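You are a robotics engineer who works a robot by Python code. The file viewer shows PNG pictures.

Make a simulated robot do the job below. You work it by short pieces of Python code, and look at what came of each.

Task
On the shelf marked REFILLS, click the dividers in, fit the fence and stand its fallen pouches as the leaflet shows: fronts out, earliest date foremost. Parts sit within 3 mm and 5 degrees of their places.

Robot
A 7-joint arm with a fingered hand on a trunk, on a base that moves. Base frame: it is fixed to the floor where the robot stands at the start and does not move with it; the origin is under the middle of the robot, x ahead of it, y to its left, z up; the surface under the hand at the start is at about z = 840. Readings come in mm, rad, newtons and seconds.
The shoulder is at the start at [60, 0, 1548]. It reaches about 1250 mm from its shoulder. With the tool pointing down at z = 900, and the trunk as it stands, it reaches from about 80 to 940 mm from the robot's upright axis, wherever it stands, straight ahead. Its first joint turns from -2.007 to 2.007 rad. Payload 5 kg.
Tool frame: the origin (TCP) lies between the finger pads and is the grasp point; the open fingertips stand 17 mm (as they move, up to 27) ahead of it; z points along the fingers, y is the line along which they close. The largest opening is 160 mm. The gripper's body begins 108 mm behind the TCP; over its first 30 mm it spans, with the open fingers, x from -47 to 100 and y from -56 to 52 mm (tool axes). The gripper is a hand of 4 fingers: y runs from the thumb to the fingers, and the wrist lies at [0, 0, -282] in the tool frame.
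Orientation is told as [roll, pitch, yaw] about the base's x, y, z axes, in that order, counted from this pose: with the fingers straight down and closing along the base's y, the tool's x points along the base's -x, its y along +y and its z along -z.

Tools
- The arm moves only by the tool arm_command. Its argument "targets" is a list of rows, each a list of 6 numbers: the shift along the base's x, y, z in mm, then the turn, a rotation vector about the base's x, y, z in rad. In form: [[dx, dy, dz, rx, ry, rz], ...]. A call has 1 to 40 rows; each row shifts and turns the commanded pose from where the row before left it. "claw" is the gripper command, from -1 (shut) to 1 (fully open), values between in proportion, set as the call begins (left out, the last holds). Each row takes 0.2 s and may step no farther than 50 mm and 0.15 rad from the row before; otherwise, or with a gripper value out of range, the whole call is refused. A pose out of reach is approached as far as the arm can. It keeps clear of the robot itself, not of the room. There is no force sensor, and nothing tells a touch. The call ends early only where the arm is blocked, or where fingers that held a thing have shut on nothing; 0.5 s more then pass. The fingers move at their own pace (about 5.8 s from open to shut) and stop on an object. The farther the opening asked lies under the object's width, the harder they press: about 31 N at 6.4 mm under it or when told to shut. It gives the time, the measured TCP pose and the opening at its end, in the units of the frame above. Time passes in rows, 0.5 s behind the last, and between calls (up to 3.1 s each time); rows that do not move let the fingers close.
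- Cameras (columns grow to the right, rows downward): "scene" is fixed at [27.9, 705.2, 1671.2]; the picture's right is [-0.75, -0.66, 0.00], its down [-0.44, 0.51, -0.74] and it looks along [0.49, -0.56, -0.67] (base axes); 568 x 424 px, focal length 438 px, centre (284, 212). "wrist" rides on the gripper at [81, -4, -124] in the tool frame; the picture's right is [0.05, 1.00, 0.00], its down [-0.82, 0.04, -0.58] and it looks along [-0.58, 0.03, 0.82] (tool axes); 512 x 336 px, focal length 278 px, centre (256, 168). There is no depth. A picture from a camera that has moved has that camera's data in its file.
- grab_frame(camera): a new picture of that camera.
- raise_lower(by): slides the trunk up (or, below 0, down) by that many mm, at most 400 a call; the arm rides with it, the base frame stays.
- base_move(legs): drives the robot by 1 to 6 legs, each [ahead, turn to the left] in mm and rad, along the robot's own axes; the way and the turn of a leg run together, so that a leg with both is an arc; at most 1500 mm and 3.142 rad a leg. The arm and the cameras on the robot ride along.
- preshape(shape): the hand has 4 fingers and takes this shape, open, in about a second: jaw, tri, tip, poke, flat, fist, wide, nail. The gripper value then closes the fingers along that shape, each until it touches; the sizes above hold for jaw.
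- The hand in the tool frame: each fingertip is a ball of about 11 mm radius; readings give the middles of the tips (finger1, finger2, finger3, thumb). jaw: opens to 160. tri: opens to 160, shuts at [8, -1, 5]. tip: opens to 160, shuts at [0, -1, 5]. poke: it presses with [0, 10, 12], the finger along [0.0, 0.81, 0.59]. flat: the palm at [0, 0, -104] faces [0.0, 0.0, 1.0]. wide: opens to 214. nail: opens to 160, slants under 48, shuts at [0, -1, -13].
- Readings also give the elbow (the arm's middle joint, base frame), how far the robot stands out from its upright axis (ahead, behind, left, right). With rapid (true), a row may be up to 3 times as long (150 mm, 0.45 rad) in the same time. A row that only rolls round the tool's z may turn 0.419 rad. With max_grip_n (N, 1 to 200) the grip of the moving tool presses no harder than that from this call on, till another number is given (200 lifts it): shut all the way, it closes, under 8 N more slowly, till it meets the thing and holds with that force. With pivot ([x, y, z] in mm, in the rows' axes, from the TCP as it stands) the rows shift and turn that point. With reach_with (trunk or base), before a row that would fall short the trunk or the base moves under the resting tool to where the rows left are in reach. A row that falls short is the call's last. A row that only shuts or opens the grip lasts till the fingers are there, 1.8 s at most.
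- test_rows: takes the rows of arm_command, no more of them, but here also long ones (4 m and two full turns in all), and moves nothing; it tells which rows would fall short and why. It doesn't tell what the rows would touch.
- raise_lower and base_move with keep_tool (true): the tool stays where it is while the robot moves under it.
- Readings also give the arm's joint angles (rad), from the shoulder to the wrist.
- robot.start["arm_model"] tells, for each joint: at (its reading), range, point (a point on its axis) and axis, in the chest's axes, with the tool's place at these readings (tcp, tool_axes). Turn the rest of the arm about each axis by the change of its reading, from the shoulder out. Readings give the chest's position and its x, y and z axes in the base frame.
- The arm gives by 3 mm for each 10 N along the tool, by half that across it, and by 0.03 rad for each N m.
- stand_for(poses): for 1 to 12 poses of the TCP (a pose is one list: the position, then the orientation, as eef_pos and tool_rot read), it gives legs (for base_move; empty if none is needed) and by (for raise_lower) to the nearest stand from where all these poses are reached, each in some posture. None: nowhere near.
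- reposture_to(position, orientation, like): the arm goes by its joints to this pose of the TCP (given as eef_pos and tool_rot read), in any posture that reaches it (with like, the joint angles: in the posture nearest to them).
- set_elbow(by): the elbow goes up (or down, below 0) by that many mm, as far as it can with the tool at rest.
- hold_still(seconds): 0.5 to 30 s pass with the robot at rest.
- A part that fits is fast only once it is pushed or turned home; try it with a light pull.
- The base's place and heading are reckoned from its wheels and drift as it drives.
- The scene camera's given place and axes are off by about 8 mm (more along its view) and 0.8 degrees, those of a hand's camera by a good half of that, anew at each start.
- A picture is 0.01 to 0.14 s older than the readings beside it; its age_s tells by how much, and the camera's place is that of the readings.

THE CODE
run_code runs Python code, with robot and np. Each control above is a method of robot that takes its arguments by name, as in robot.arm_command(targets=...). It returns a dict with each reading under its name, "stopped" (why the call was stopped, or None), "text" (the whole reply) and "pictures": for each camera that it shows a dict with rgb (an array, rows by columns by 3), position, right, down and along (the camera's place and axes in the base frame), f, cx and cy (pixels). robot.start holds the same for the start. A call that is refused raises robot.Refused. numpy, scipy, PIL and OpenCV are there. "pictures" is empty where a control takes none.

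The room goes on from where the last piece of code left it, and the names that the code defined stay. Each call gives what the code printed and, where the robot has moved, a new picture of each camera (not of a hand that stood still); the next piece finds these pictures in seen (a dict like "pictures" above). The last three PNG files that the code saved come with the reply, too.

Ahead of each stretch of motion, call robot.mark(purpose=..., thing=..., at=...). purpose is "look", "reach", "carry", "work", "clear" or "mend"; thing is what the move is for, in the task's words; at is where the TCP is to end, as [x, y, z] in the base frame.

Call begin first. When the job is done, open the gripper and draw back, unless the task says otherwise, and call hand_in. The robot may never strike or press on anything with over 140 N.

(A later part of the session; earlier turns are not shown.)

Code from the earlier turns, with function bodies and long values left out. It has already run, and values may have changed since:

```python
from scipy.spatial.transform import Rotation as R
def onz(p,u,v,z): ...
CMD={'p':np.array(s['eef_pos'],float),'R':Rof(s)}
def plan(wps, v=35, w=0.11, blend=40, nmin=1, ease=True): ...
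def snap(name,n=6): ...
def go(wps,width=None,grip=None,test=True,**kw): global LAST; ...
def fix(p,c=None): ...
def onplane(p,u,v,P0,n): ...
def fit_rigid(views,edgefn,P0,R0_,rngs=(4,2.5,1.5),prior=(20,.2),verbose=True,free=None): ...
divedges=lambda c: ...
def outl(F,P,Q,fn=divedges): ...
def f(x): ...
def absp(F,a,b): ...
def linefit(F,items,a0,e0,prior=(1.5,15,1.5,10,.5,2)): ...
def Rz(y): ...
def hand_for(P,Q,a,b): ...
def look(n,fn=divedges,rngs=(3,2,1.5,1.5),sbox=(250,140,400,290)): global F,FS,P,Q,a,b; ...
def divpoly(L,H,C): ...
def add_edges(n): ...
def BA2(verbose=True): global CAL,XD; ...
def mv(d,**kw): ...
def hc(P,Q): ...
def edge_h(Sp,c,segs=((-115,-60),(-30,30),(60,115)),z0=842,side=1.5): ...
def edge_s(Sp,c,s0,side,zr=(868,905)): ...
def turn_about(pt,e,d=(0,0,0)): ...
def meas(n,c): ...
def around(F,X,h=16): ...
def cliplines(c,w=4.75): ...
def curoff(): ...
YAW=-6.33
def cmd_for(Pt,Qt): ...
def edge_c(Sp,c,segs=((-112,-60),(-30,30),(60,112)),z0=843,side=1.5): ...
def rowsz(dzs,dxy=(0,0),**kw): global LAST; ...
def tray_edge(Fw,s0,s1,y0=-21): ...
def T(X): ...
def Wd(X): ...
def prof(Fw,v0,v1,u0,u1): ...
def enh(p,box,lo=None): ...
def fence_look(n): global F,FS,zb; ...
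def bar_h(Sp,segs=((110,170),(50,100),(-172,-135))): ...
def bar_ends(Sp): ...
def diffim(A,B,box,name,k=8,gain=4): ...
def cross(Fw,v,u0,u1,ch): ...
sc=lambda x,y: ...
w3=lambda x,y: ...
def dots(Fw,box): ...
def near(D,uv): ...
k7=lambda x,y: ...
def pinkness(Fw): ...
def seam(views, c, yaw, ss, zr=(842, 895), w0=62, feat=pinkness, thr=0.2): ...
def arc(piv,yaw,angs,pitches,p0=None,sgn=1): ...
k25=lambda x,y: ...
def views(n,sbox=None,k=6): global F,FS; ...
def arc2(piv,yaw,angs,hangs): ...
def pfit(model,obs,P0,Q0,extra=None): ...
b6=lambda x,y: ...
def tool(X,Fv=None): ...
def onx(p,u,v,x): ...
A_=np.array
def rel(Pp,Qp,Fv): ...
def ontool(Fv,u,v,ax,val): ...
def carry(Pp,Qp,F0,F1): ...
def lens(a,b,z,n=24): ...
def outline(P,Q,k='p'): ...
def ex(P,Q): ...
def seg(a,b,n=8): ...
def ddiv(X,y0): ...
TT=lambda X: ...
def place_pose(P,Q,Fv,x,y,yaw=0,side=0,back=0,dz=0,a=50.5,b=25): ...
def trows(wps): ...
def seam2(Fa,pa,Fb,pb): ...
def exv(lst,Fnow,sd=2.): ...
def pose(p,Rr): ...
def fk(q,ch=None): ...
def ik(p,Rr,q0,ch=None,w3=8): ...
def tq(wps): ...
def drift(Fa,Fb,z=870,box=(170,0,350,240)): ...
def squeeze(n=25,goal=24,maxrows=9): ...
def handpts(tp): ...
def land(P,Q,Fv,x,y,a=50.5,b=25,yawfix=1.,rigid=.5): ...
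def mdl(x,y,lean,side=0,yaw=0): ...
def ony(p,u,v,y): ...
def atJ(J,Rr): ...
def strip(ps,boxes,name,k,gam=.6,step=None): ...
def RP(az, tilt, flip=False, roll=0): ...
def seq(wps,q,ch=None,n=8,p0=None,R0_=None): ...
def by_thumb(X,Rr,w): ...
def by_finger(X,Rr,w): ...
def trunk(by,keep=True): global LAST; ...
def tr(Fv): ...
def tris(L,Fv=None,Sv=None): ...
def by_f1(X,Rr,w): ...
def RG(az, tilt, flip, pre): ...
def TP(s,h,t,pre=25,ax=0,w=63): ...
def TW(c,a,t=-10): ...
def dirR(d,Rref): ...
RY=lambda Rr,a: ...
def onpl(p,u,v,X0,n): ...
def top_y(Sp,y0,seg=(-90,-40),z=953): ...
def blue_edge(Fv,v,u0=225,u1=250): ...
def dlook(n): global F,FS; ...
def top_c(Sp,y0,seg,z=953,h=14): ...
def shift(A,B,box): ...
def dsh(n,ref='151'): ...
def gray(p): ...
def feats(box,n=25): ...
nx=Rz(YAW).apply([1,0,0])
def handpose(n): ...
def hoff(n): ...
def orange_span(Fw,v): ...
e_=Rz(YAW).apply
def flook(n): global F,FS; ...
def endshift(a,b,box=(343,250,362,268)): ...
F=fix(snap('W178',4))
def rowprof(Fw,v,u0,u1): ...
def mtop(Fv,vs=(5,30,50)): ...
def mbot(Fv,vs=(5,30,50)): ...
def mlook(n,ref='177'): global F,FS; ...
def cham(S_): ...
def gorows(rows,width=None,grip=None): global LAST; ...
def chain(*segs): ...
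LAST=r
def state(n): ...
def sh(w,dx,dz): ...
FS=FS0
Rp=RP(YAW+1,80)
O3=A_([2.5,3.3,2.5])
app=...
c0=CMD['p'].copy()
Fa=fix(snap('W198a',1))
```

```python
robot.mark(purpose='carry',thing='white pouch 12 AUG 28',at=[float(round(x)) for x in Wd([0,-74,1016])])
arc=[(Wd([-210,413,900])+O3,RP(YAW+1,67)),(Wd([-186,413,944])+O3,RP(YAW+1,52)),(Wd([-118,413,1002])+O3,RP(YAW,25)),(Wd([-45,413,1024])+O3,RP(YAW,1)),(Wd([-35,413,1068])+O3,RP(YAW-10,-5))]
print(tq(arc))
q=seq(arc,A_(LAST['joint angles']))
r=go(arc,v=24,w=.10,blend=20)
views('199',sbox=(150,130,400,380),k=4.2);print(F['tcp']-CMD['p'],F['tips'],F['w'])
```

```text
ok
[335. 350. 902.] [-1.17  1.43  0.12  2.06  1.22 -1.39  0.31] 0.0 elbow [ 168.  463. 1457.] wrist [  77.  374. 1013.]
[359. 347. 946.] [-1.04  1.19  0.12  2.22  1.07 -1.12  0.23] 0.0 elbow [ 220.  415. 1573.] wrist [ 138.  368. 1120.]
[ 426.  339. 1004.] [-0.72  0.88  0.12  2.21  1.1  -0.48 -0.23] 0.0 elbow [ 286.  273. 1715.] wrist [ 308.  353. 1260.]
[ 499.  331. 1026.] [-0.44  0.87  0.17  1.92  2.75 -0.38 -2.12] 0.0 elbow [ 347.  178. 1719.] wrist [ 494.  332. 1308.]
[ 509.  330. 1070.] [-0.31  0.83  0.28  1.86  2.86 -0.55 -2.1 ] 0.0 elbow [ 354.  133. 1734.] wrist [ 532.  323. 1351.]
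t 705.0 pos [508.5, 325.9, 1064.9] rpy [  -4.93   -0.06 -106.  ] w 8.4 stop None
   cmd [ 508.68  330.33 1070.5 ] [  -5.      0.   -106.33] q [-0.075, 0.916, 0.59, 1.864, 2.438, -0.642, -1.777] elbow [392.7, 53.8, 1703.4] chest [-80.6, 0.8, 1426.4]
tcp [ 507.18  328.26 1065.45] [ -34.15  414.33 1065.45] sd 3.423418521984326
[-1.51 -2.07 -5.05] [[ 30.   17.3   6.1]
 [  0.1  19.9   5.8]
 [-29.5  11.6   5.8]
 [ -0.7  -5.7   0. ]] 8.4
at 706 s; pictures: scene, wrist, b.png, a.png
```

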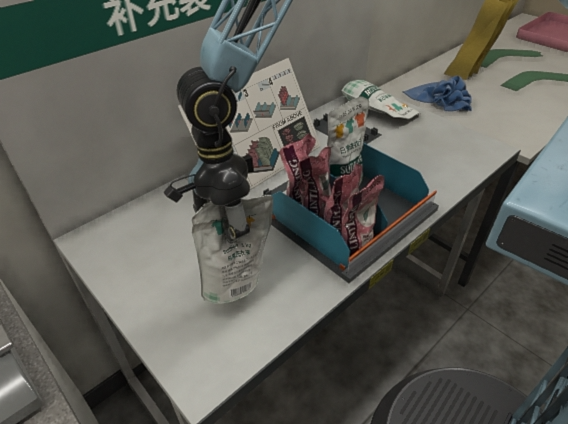

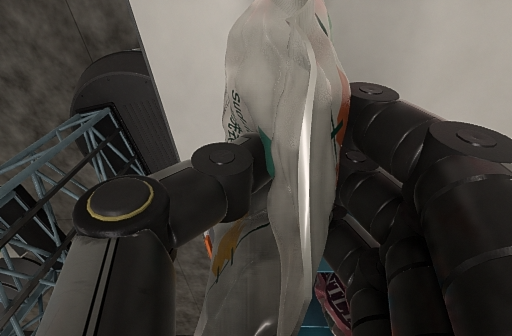

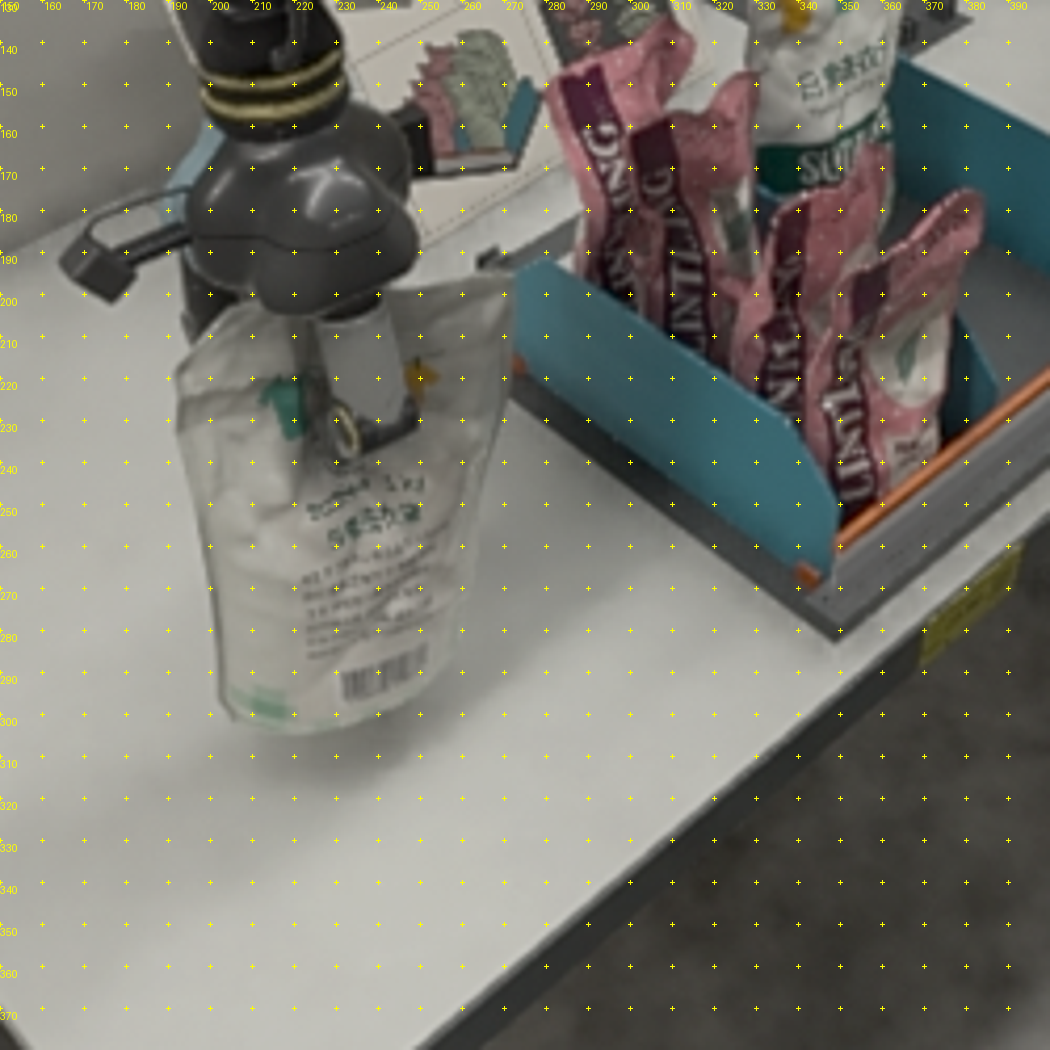

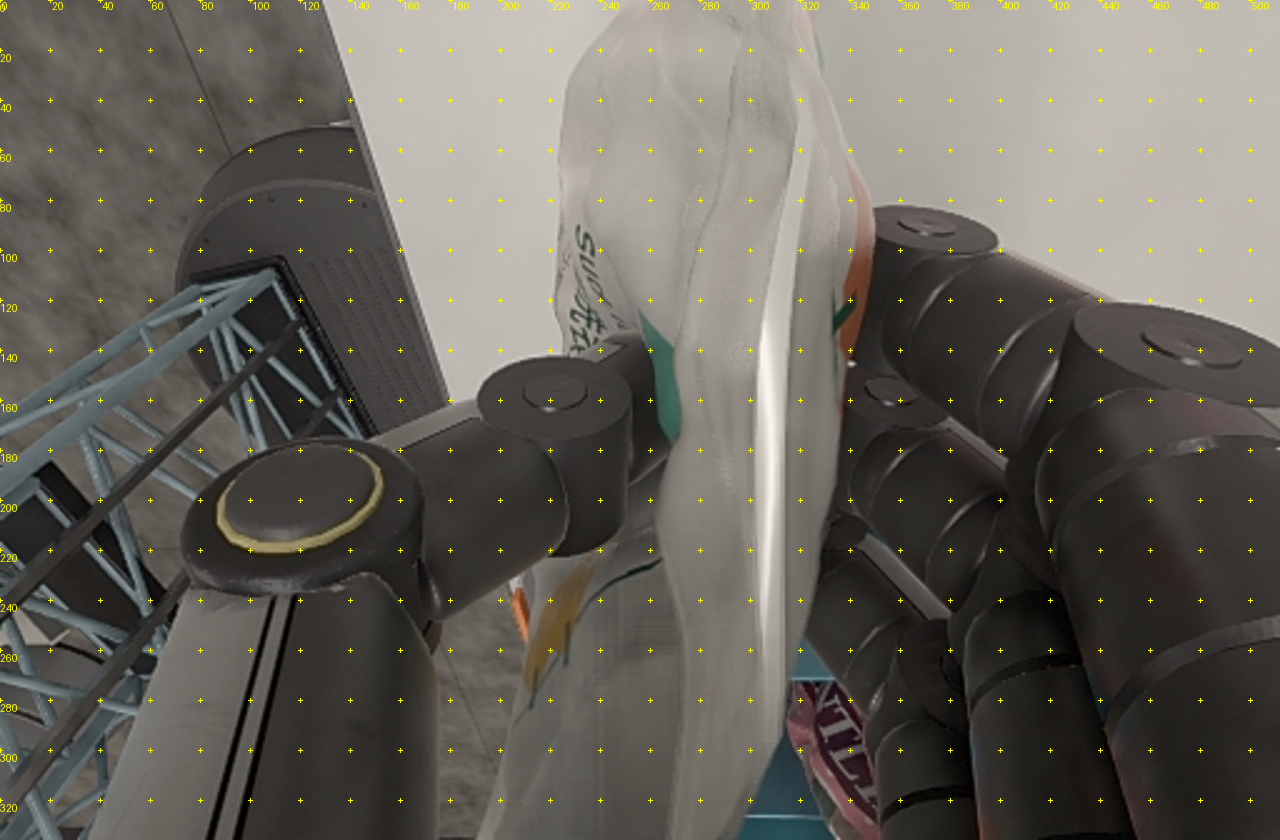

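```python
def hang(uvs):
    n_=F['R'].apply([0,1,0]);n_[2]=0;P0=F['tcp']+F['R'].apply([0,(F['tips'][:3,1].mean()+F['tips'][3,1])/2,4])
    return [(T(onplane(FS,*uv,P0,n_))-T(F['tcp'])).round(0) for uv in uvs]
F['tips']=A_(F['tips']);print(hang([(205,302),(191.5,220),(273,196),(198,260),(265,240)]))
Fa=fix(snap('W199b',1))
trunk(200,False)
views('200',sbox=(120,30,370,280),k=4.2);print(F['tcp']-CMD['p'],F['tips'],F['w'])
strip([Fa,F],(180,0,380,336),'a.png',3,gam=.7,step=20)
Rq=RP(YAW,6,True)
wps=[(Wd([-35,330,1285]),Rz(-70)*RP(YAW,-6)),(Wd([-25,130,1285]),Rz(-150)*RP(YAW,-6)),(Wd([-14,-72,1280])+O3,Rq),(Wd([-10,-77,1155])+O3,Rq)]
print(tq(wps+[(Wd([0,-75,1016])+O3,Rq)]));q=seq(wps+[(Wd([0,-75,1016])+O3,Rq)],A_(LAST['joint angles']))
```

```text
[array([  18.,   77., -164.]), array([17., 69., 73.]), array([ -12., -100.,   48.]), array([ 17.,  73., -32.]), array([ -8., -76., -64.])]
trunk moved; tcp change [ -1.3  -0.5 198.9] None
t 710.6 pos [507.2, 325.4, 1263.8] rpy [  -4.93   -0.06 -106.  ] w 7.9 stop None
   cmd [ 508.68  330.33 1270.5 ] [  -5.      0.   -106.33] q [-0.082, 0.916, 0.578, 1.862, 2.449, -0.637, -1.785] elbow [396.4, 57.0, 1902.0] chest [-81.4, -1.6, 1627.4]
tcp [ 508.83  326.81 1263.69] [ -32.35  413.07 1263.69] sd 2.3260780555685194
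[ 0.15 -3.52 -6.81] [[ 30.   17.3   6.1]
 [  0.1  19.9   5.8]
 [-29.4  13.1   7. ]
 [ -0.3  -6.   -1.1]] 7.9
ok
[ 497.  245. 1285.] [ 0.07  0.8   0.56  2.05  2.44 -0.46 -0.81] 0.0 elbow [ 364.   -3. 1948.] wrist [ 504.  216. 1565.]
[ 485.   45. 1285.] [ 0.38  0.71  0.52  2.27  1.97 -0.32  0.74] 0.0 elbow [ 316. -114. 1980.] wrist [ 458.   33. 1565.]
[ 476. -154. 1282.] [ 0.76  0.73  0.51  2.24  1.97 -0.33  0.87] 0.0 elbow [ 255. -232. 1976.] wrist [ 447. -151. 1563.]
[ 480. -159. 1157.] [ 0.77  1.02  0.51  2.16  1.38 -0.39  1.35] 0.0 elbow [ 312. -298. 1856.] wrist [ 450. -156. 1438.]
[ 490. -159. 1018.] [ 0.79  1.34  0.5   1.97  1.11 -0.49  1.49] 0.0 elbow [ 341. -338. 1707.] wrist [ 460. -155. 1299.]
at 711 s; pictures: scene, wrist, b.png, a.png
```

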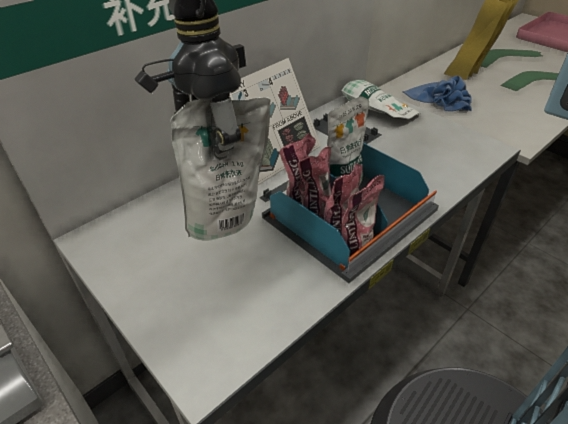

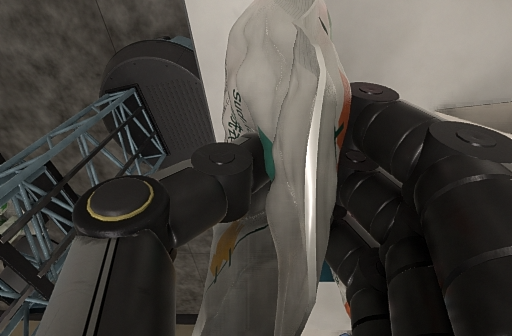

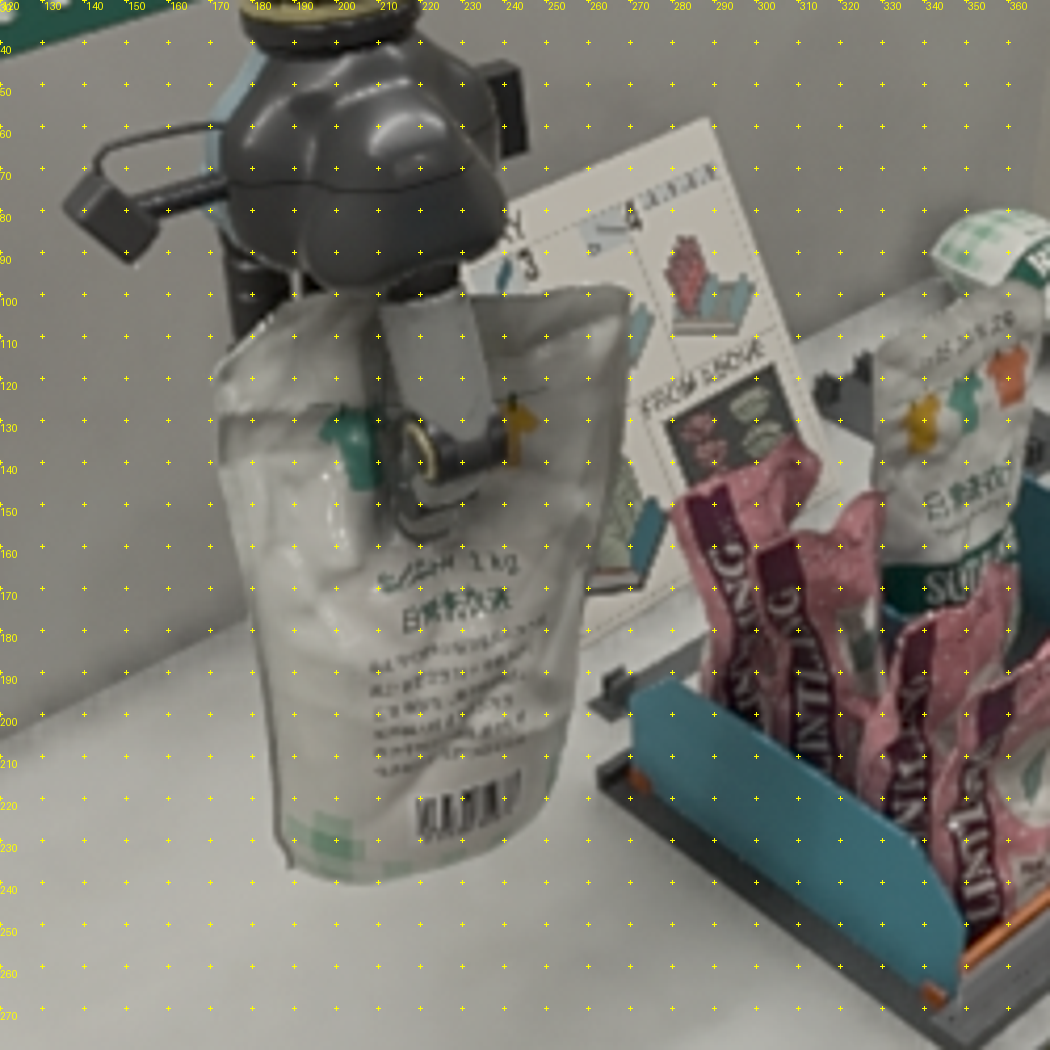

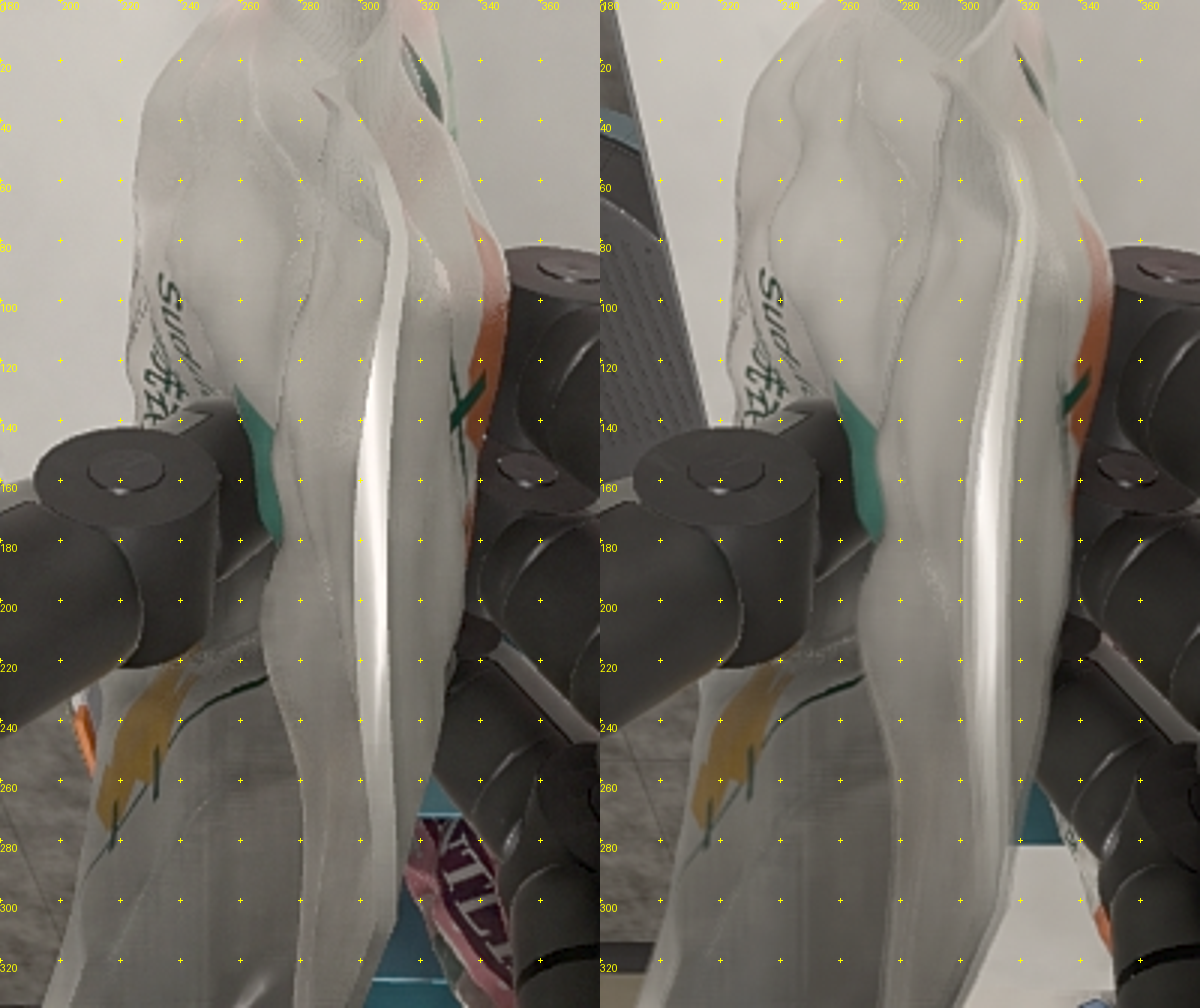

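```python
tris([('cutlow',(298,20),(171.5,120))]);F['tips']=A_(F['tips'])
print(hang([(189.5,236),(186,215),(180,170),(172,135),(260,165),(253,215)]))
print('belly',[ (T(onz(tr(F),*uv,F['tcp'][2]-120))-T(F['tcp'])).round(0) for uv in [(255,0),(228,35),(224,70),(222,120),(324,0),(331,30)]])
r=go(wps,v=27,w=.12,blend=35)
_=snap('tmp',2)
views('201',sbox=(310,30,470,260),k=5);print(F['tcp']-CMD['p'],F['tips'],F['w']);state('201')
```

```text
cutlow [ 530.8  395.3 1341.3] T [ -18.1  483.6 1341.3] [array([-3. ,  8.8]), array([-0.7,  0.2])] tool [ 69.9  -4.4 -77.5]
[array([  18.,   79., -162.]), array([  18.,   77., -111.]), array([ 17.,  71., -15.]), array([17., 72., 52.]), array([ -8., -75., -66.]), array([  -4.,  -53., -179.])]
belly [array([  -8.,   64., -120.]), array([ -32.,   43., -120.]), array([ -40.,   16., -120.]), array([ -50.,  -29., -120.]), array([  42.,   58., -120.]), array([  47.,   38., -120.])]
t 719.3 pos [478.3, -162.7, 1153.3] rpy [-5.9  -0.17 83.71] w 6.0 stop None
   cmd [ 479.51 -159.44 1157.5 ] [-6.   -0.   83.67] q [0.318, 0.93, -0.016, 2.152, 2.424, 0.054, 0.503] elbow [385.9, -136.8, 1889.0] chest [-79.8, -0.4, 1627.1]
tcp [ 480.07 -163.01 1153.32] [  -6.93  -76.93 1153.32] sd 1.683682552374448
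[ 0.56 -3.57 -4.18] [[ 29.9  16.5   5.9]
 [ -0.5  19.6   5.9]
 [-30.4  11.3   6.6]
 [ -0.8  -5.4  -0.1]] 6.0
201 mid(21.3) 21.4 right(-162.3) -161.9 [-0.5  -0.29  0.97] left(162.7) 162.8 fence(909,907.7,905.7) [909.22, 907.84, 905.72]
at 721 s; pictures: scene, wrist, b.png, a.png
```

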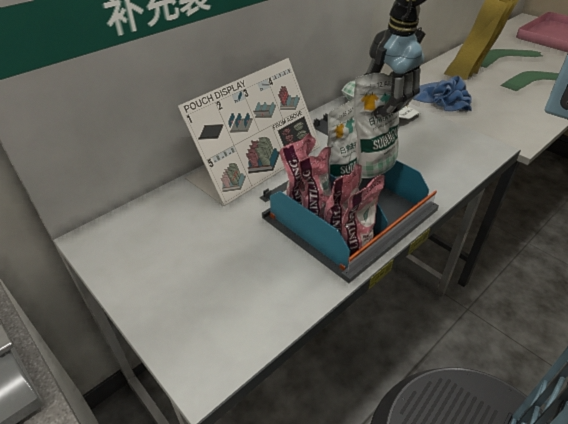

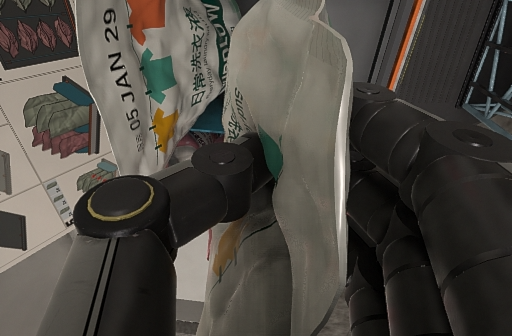

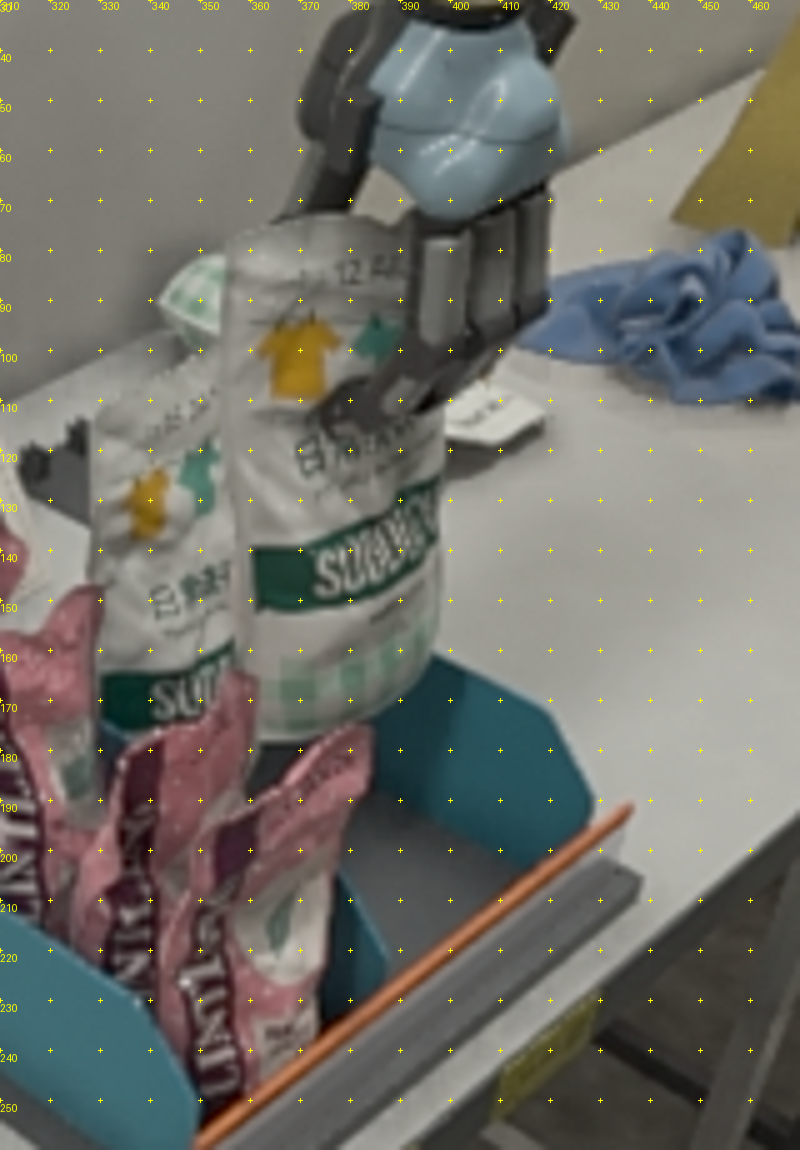

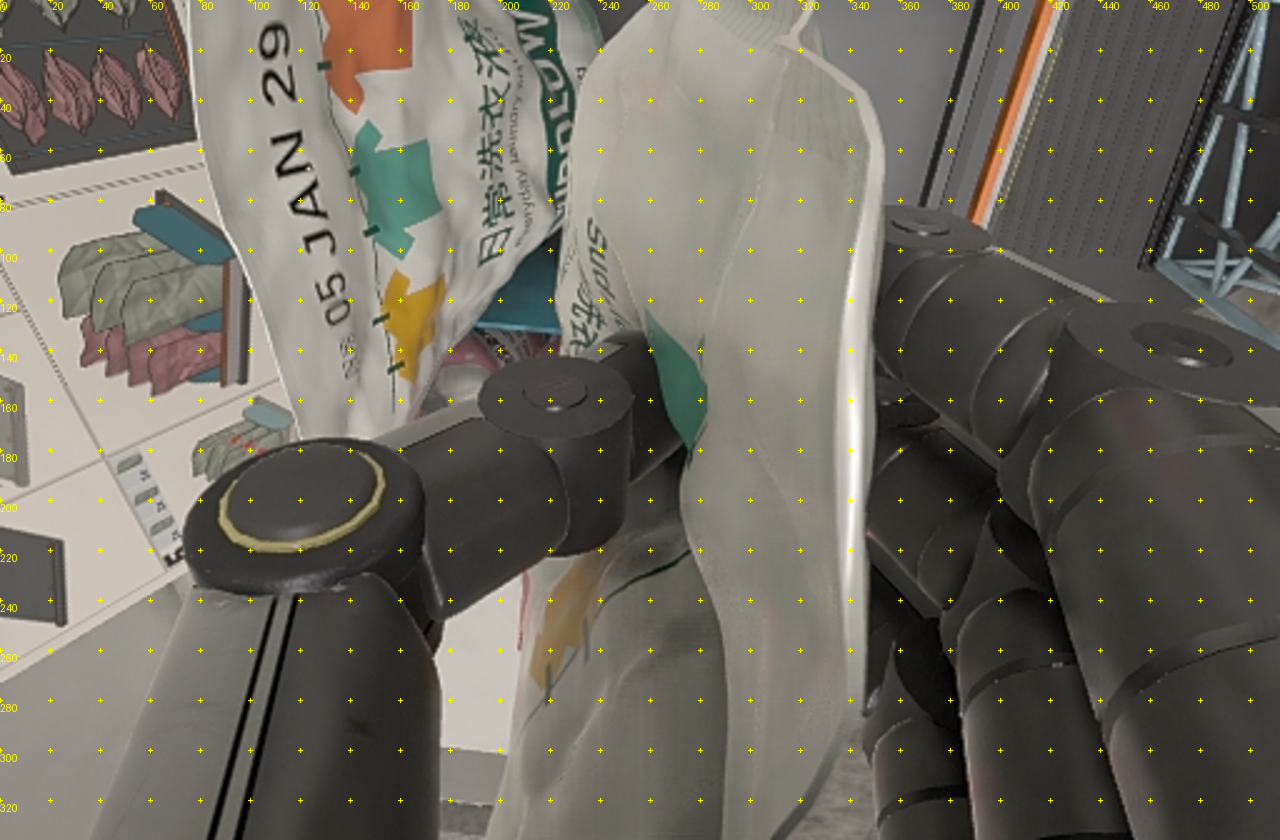

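```python
for x in (-12,-4): print('left seam',[T(onplane(FS,*uv,Wd([x,0,0]),nx)).round(0) for uv in [(358,160),(357,140),(355.5,115),(354.5,77)]])
print('belly',[T(onz(F,*uv,F['tcp'][2]-120)).round(0) for uv in [(232,35),(224,80),(222,120),(325,0),(331,25)]])
print('foot front',[T(onz(FS,*uv,F['tcp'][2]-175)).round(0) for uv in [(364,178),(378,177),(390,171),(396,162)]])
print('05JAN front',[T(onz(F,*uv,890)).round(0) for uv in [(237,0),(241,15)]])
c0=CMD['p'].copy()
wps=[(c0+e_([5,3,-12]),None),(c0+e_([7,3,-100]),None),(c0+e_([9,3,-136]),None)]
rows,_,_=plan(wps,v=16,blend=8);print(robot.test_rows(targets=rows)['text'])
```

```text
left seam [array([ -12.,   -0., 1027.]), array([ -12.,   14., 1092.]), array([ -12.,   31., 1167.]), array([ -12.,   49., 1263.])]
left seam [array([  -4.,  -11., 1017.]), array([  -4.,    3., 1084.]), array([  -4.,   20., 1159.]), array([  -4.,   38., 1257.])]
belly [array([  30., -112., 1033.]), array([  37.,  -76., 1033.]), array([  40.,  -38., 1033.]), array([ -37., -139., 1033.]), array([ -45., -124., 1033.])]
foot front [array([-33.,  -6., 978.]), array([-56., -35., 978.]), array([-61., -78., 978.]), array([ -48., -122.,  978.])]
05JAN front [array([  48., -125.,  890.]), array([  43., -110.,  890.])]
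every row is in reach
fingertips at the last pose, as now bent (base frame): [[470.0, -190.0, 1009.0], [470.0, -160.0, 1009.0], [481.0, -131.0, 1009.0], [494.0, -162.0, 1017.0]]
at 724 s; pictures: scene, wrist
```

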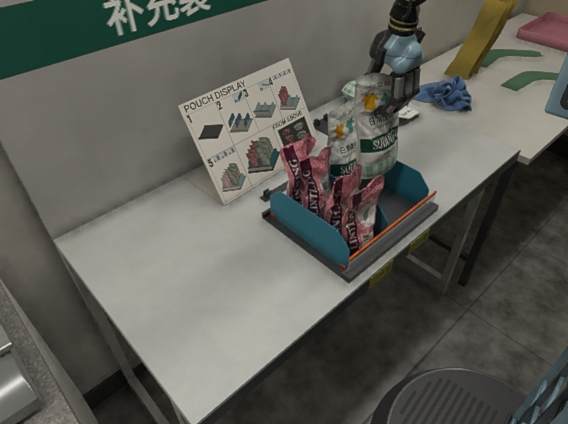

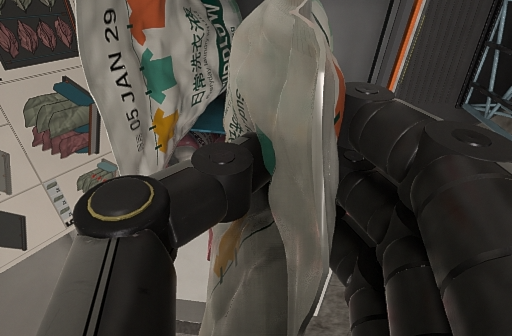

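```python
Rx=lambda a: Rz(YAW)*R.from_euler('x',a,degrees=True)*Rz(-YAW)
R5=Rx(5)*CMD['R']
r=go([(c0+e_([3,3,-14]),R5),(c0+e_([5,3,-55]),R5)],v=14,w=.04,blend=8)
views('202',sbox=(310,50,470,280),k=5);print(F['tcp']-CMD['p'],F['tips'],F['w']);state('202')
```

```text
t 729.3 pos [483.9, -161.2, 1097.9] rpy [-5.61 -5.1  83.65] w 5.9 stop None
   cmd [ 484.81 -157.01 1102.5 ] [-6.   -5.   83.67] q [0.44, 1.054, 0.073, 2.07, 2.367, 0.073, 0.487] elbow [394.0, -190.1, 1838.1] chest [-79.5, -0.6, 1627.2]
tcp [ 483.37 -163.04 1097.95] [  -3.65  -76.6  1097.95] sd 1.5877110311164722
[-1.44 -6.03 -4.55] [[ 29.1  16.    5.7]
 [ -0.5  19.6   5.9]
 [-30.4  11.3   6.6]
 [ -0.8  -5.4  -0.1]] 5.9
202 mid(21.3) 21.4 right(-162.3) -162.0 [-0.47 -0.27  0.97] left(162.7) 162.8 fence(909,907.7,905.7) [909.18, 907.84, 905.69]
at 730 s; pictures: scene, wrist, b.png, a.png
```

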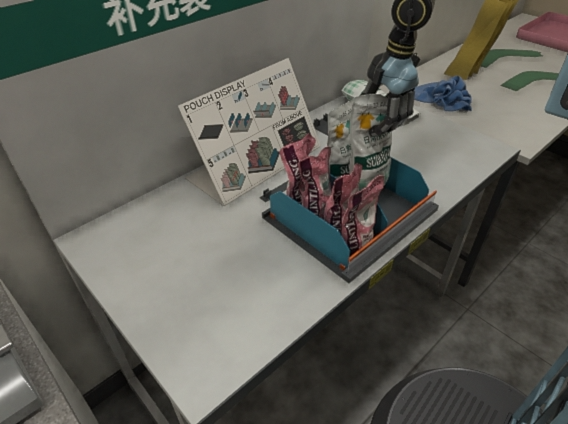

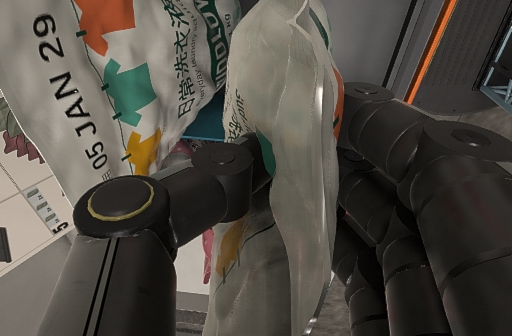

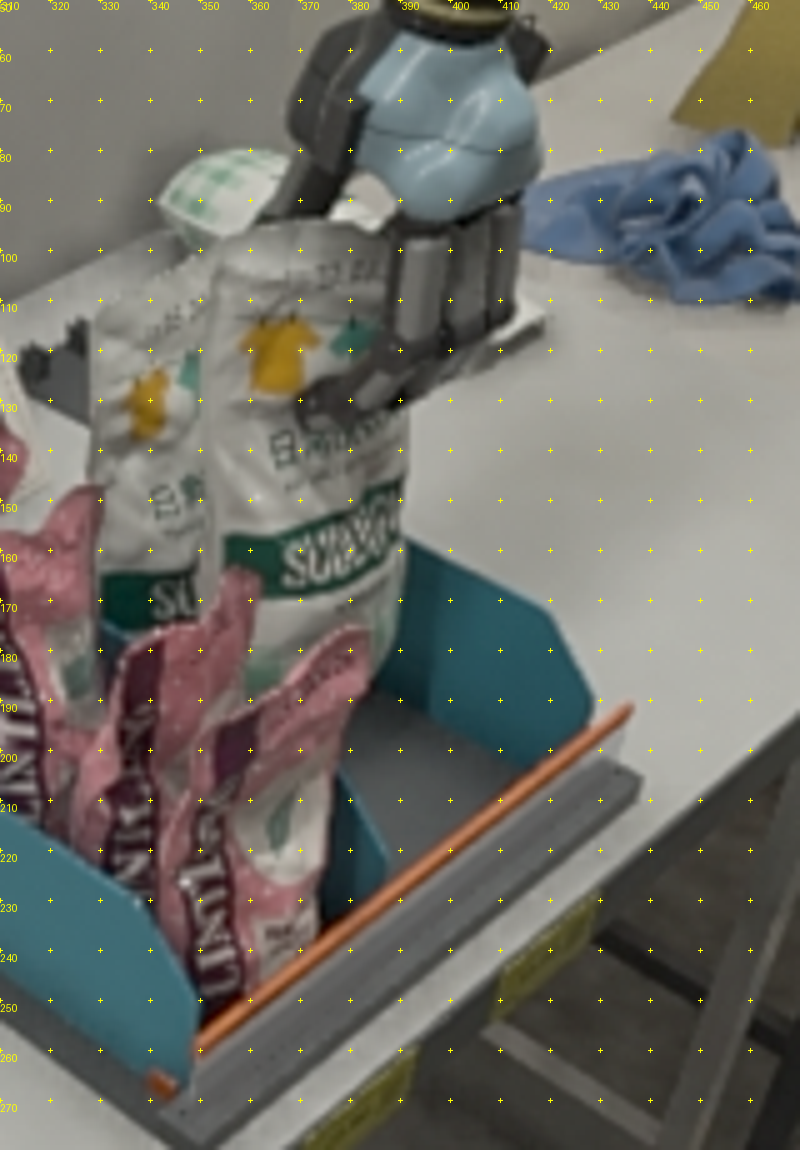

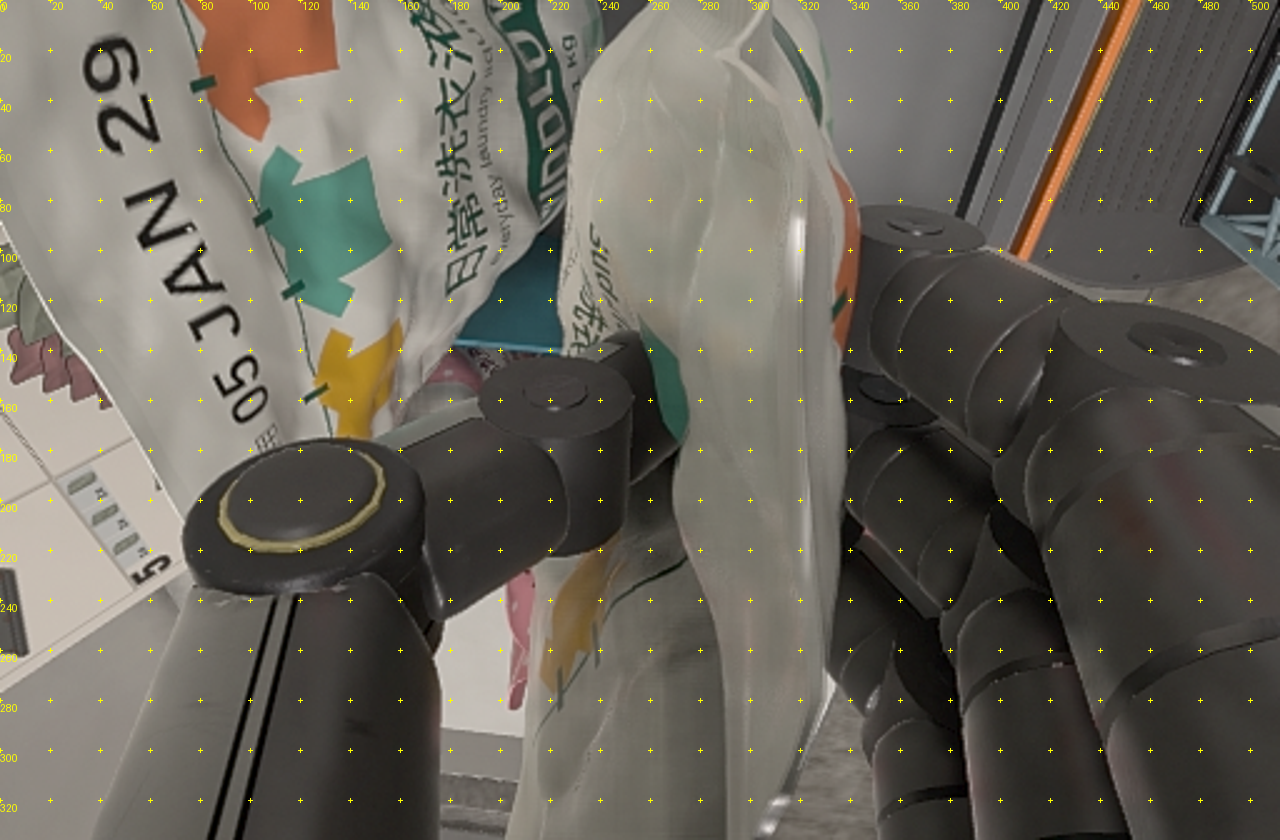

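```python
for x in (-4,4): print('left seam',[T(onplane(FS,*uv,Wd([x,0,0]),nx)).round(0) for uv in [(350.5,168),(350.5,155),(350.5,130),(353,99)]])
print('band corner',[T(onz(FS,355,157,z)).round(0) for z in (1030,1040,1050)])
c1=CMD['p'].copy()
r=go([(c1+e_([1,0,-50]),None),(c1+e_([3,0,-80]),None)],v=13,blend=8)
views('203',sbox=(310,60,470,280),k=5);print(F['tcp']-CMD['p'],F['tips'],F['w']);state('203')
```

```text
left seam [array([  -4.,   16., 1006.]), array([  -4.,   22., 1049.]), array([  -4.,   33., 1125.]), array([  -4.,   36., 1205.])]
left seam [array([  4.,   6., 996.]), array([   4.,   12., 1040.]), array([   4.,   22., 1117.]), array([   4.,   25., 1198.])]
band corner [array([  -1.,   -1., 1030.]), array([ -10.,   10., 1040.]), array([ -18.,   22., 1050.])]
t 732.2 pos [484.2, -161.9, 1023.1] rpy [-5.84 -5.16 83.71] w 6.0 stop None
   cmd [ 487.79 -157.34 1022.5 ] [-6.   -5.   83.67] q [0.389, 1.21, 0.019, 1.969, 2.424, 0.145, 0.45] elbow [427.4, -183.5, 1762.9] chest [-80.7, -1.3, 1627.7]
tcp [ 486.12 -161.74 1022.75] [  -1.05  -75.   1022.75] sd 2.6004095435567147
[-1.67 -4.4   0.25] [[ 30.4  15.    6.6]
 [ -0.5  19.6   5.9]
 [-30.4  11.3   6.6]
 [  0.   -3.6  -1.3]] 6.0
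203 mid(21.3) 21.6 right(-162.3) -161.9 [-0.43 -0.23  0.97] left(162.7) 162.8 fence(909,907.7,905.7) [909.19, 907.89, 905.83]
at 732 s; pictures: scene, wrist, b.png, a.png
```

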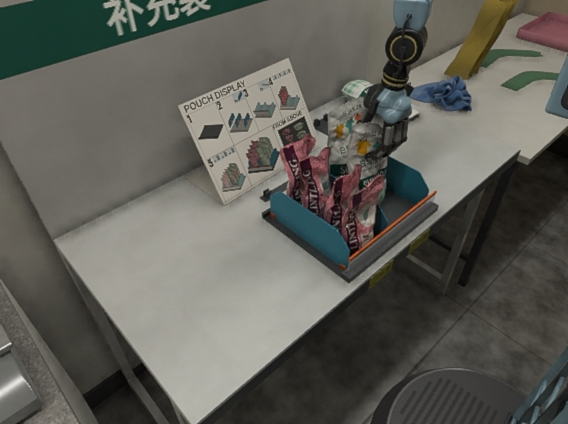

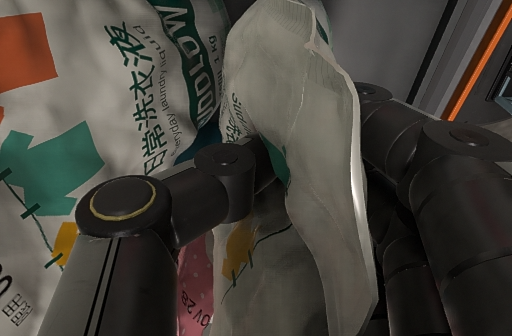

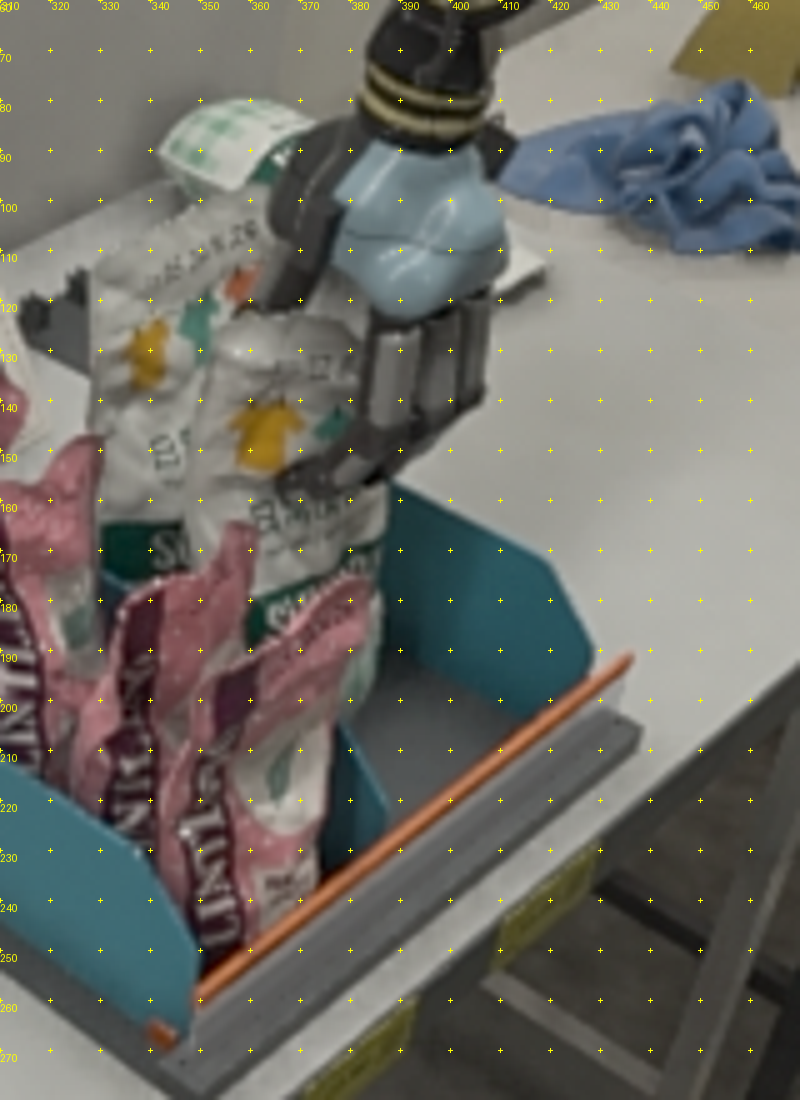

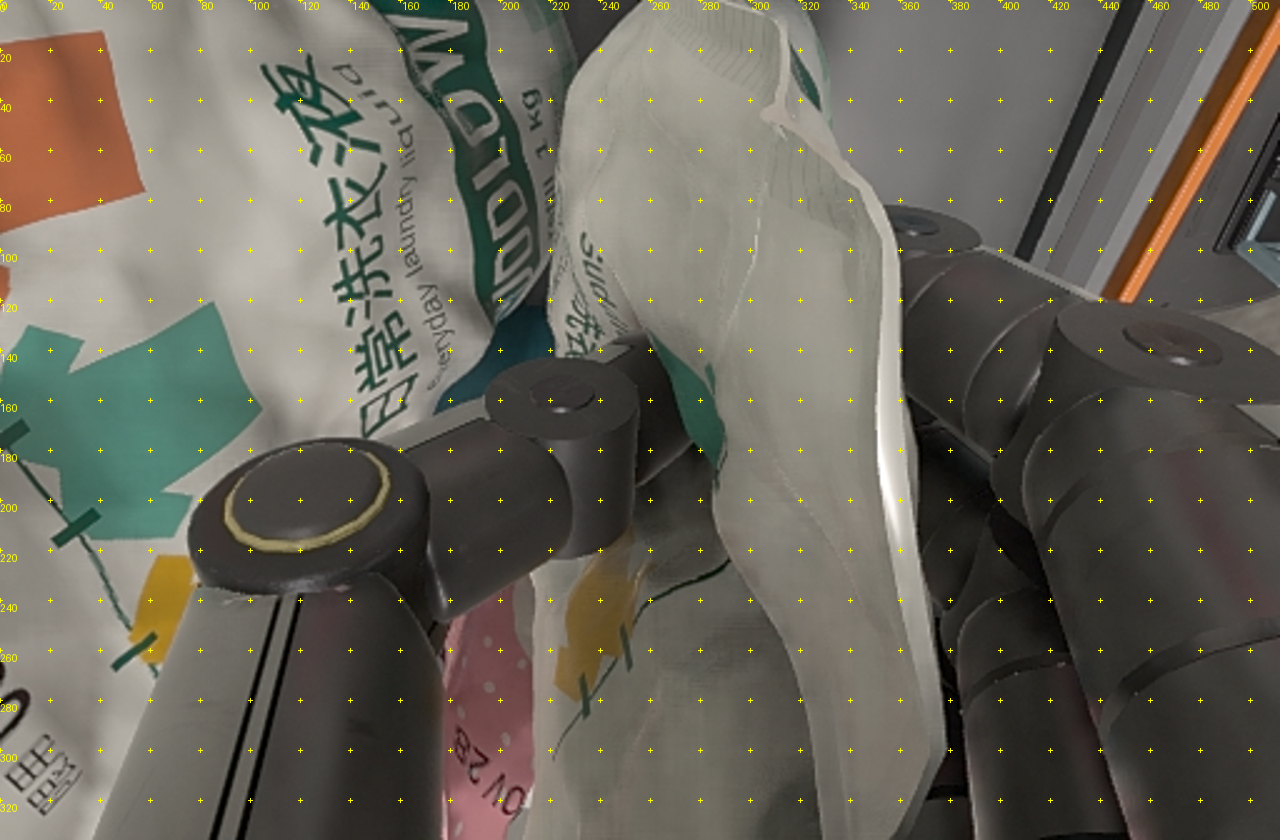

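```python
print('belly',[T(onz(F,*uv,890)).round(0) for uv in [(228,35),(222,80),(219,120),(319,0),(330,25),(333,45)]])
robot.mark(purpose='clear',thing='white pouch 12 AUG 28',at=[float(round(x)) for x in Wd([-3,-78,1160])])
r=go([(CMD['p']+e_([1,-3,0]),None)],width=58,nmin=9,ease=False)
views('204',sbox=(310,60,470,280),k=5);print(F['tcp']-CMD['p'],F['tips'],F['w']);state('204')
```

```text
belly [array([ 41., -96., 890.]), array([ 48., -58., 890.]), array([ 52., -15., 890.]), array([ -28., -125.,  890.]), array([ -39., -109.,  890.]), array([-45., -95., 890.])]
t 735.6 pos [488.3, -164.3, 1016.7] rpy [-5.84 -5.16 83.71] w 58.8 stop None
   cmd [ 488.45 -160.44 1022.5 ] [-6.   -5.   83.67] q [0.398, 1.22, 0.026, 1.951, 2.416, 0.136, 0.45] elbow [425.0, -187.9, 1759.3] chest [-80.4, -1.3, 1627.5]
tcp [ 488.6  -165.17 1017.03] [   1.79  -78.14 1017.03] sd 5.105267290474111
[ 0.14 -4.74 -5.47] [[ 30.1  39.7   5.2]
 [ -0.4  40.3   6.8]
 [-30.3  39.8   6.1]
 [  0.4 -41.7   4.2]] 58.8
204 mid(21.3) 21.7 right(-162.3) -161.7 [-0.49 -0.25  0.97] left(162.7) 162.9 fence(909,907.7,905.7) [909.14, 907.86, 905.79]
at 736 s; pictures: scene, wrist, b.png, a.png
```

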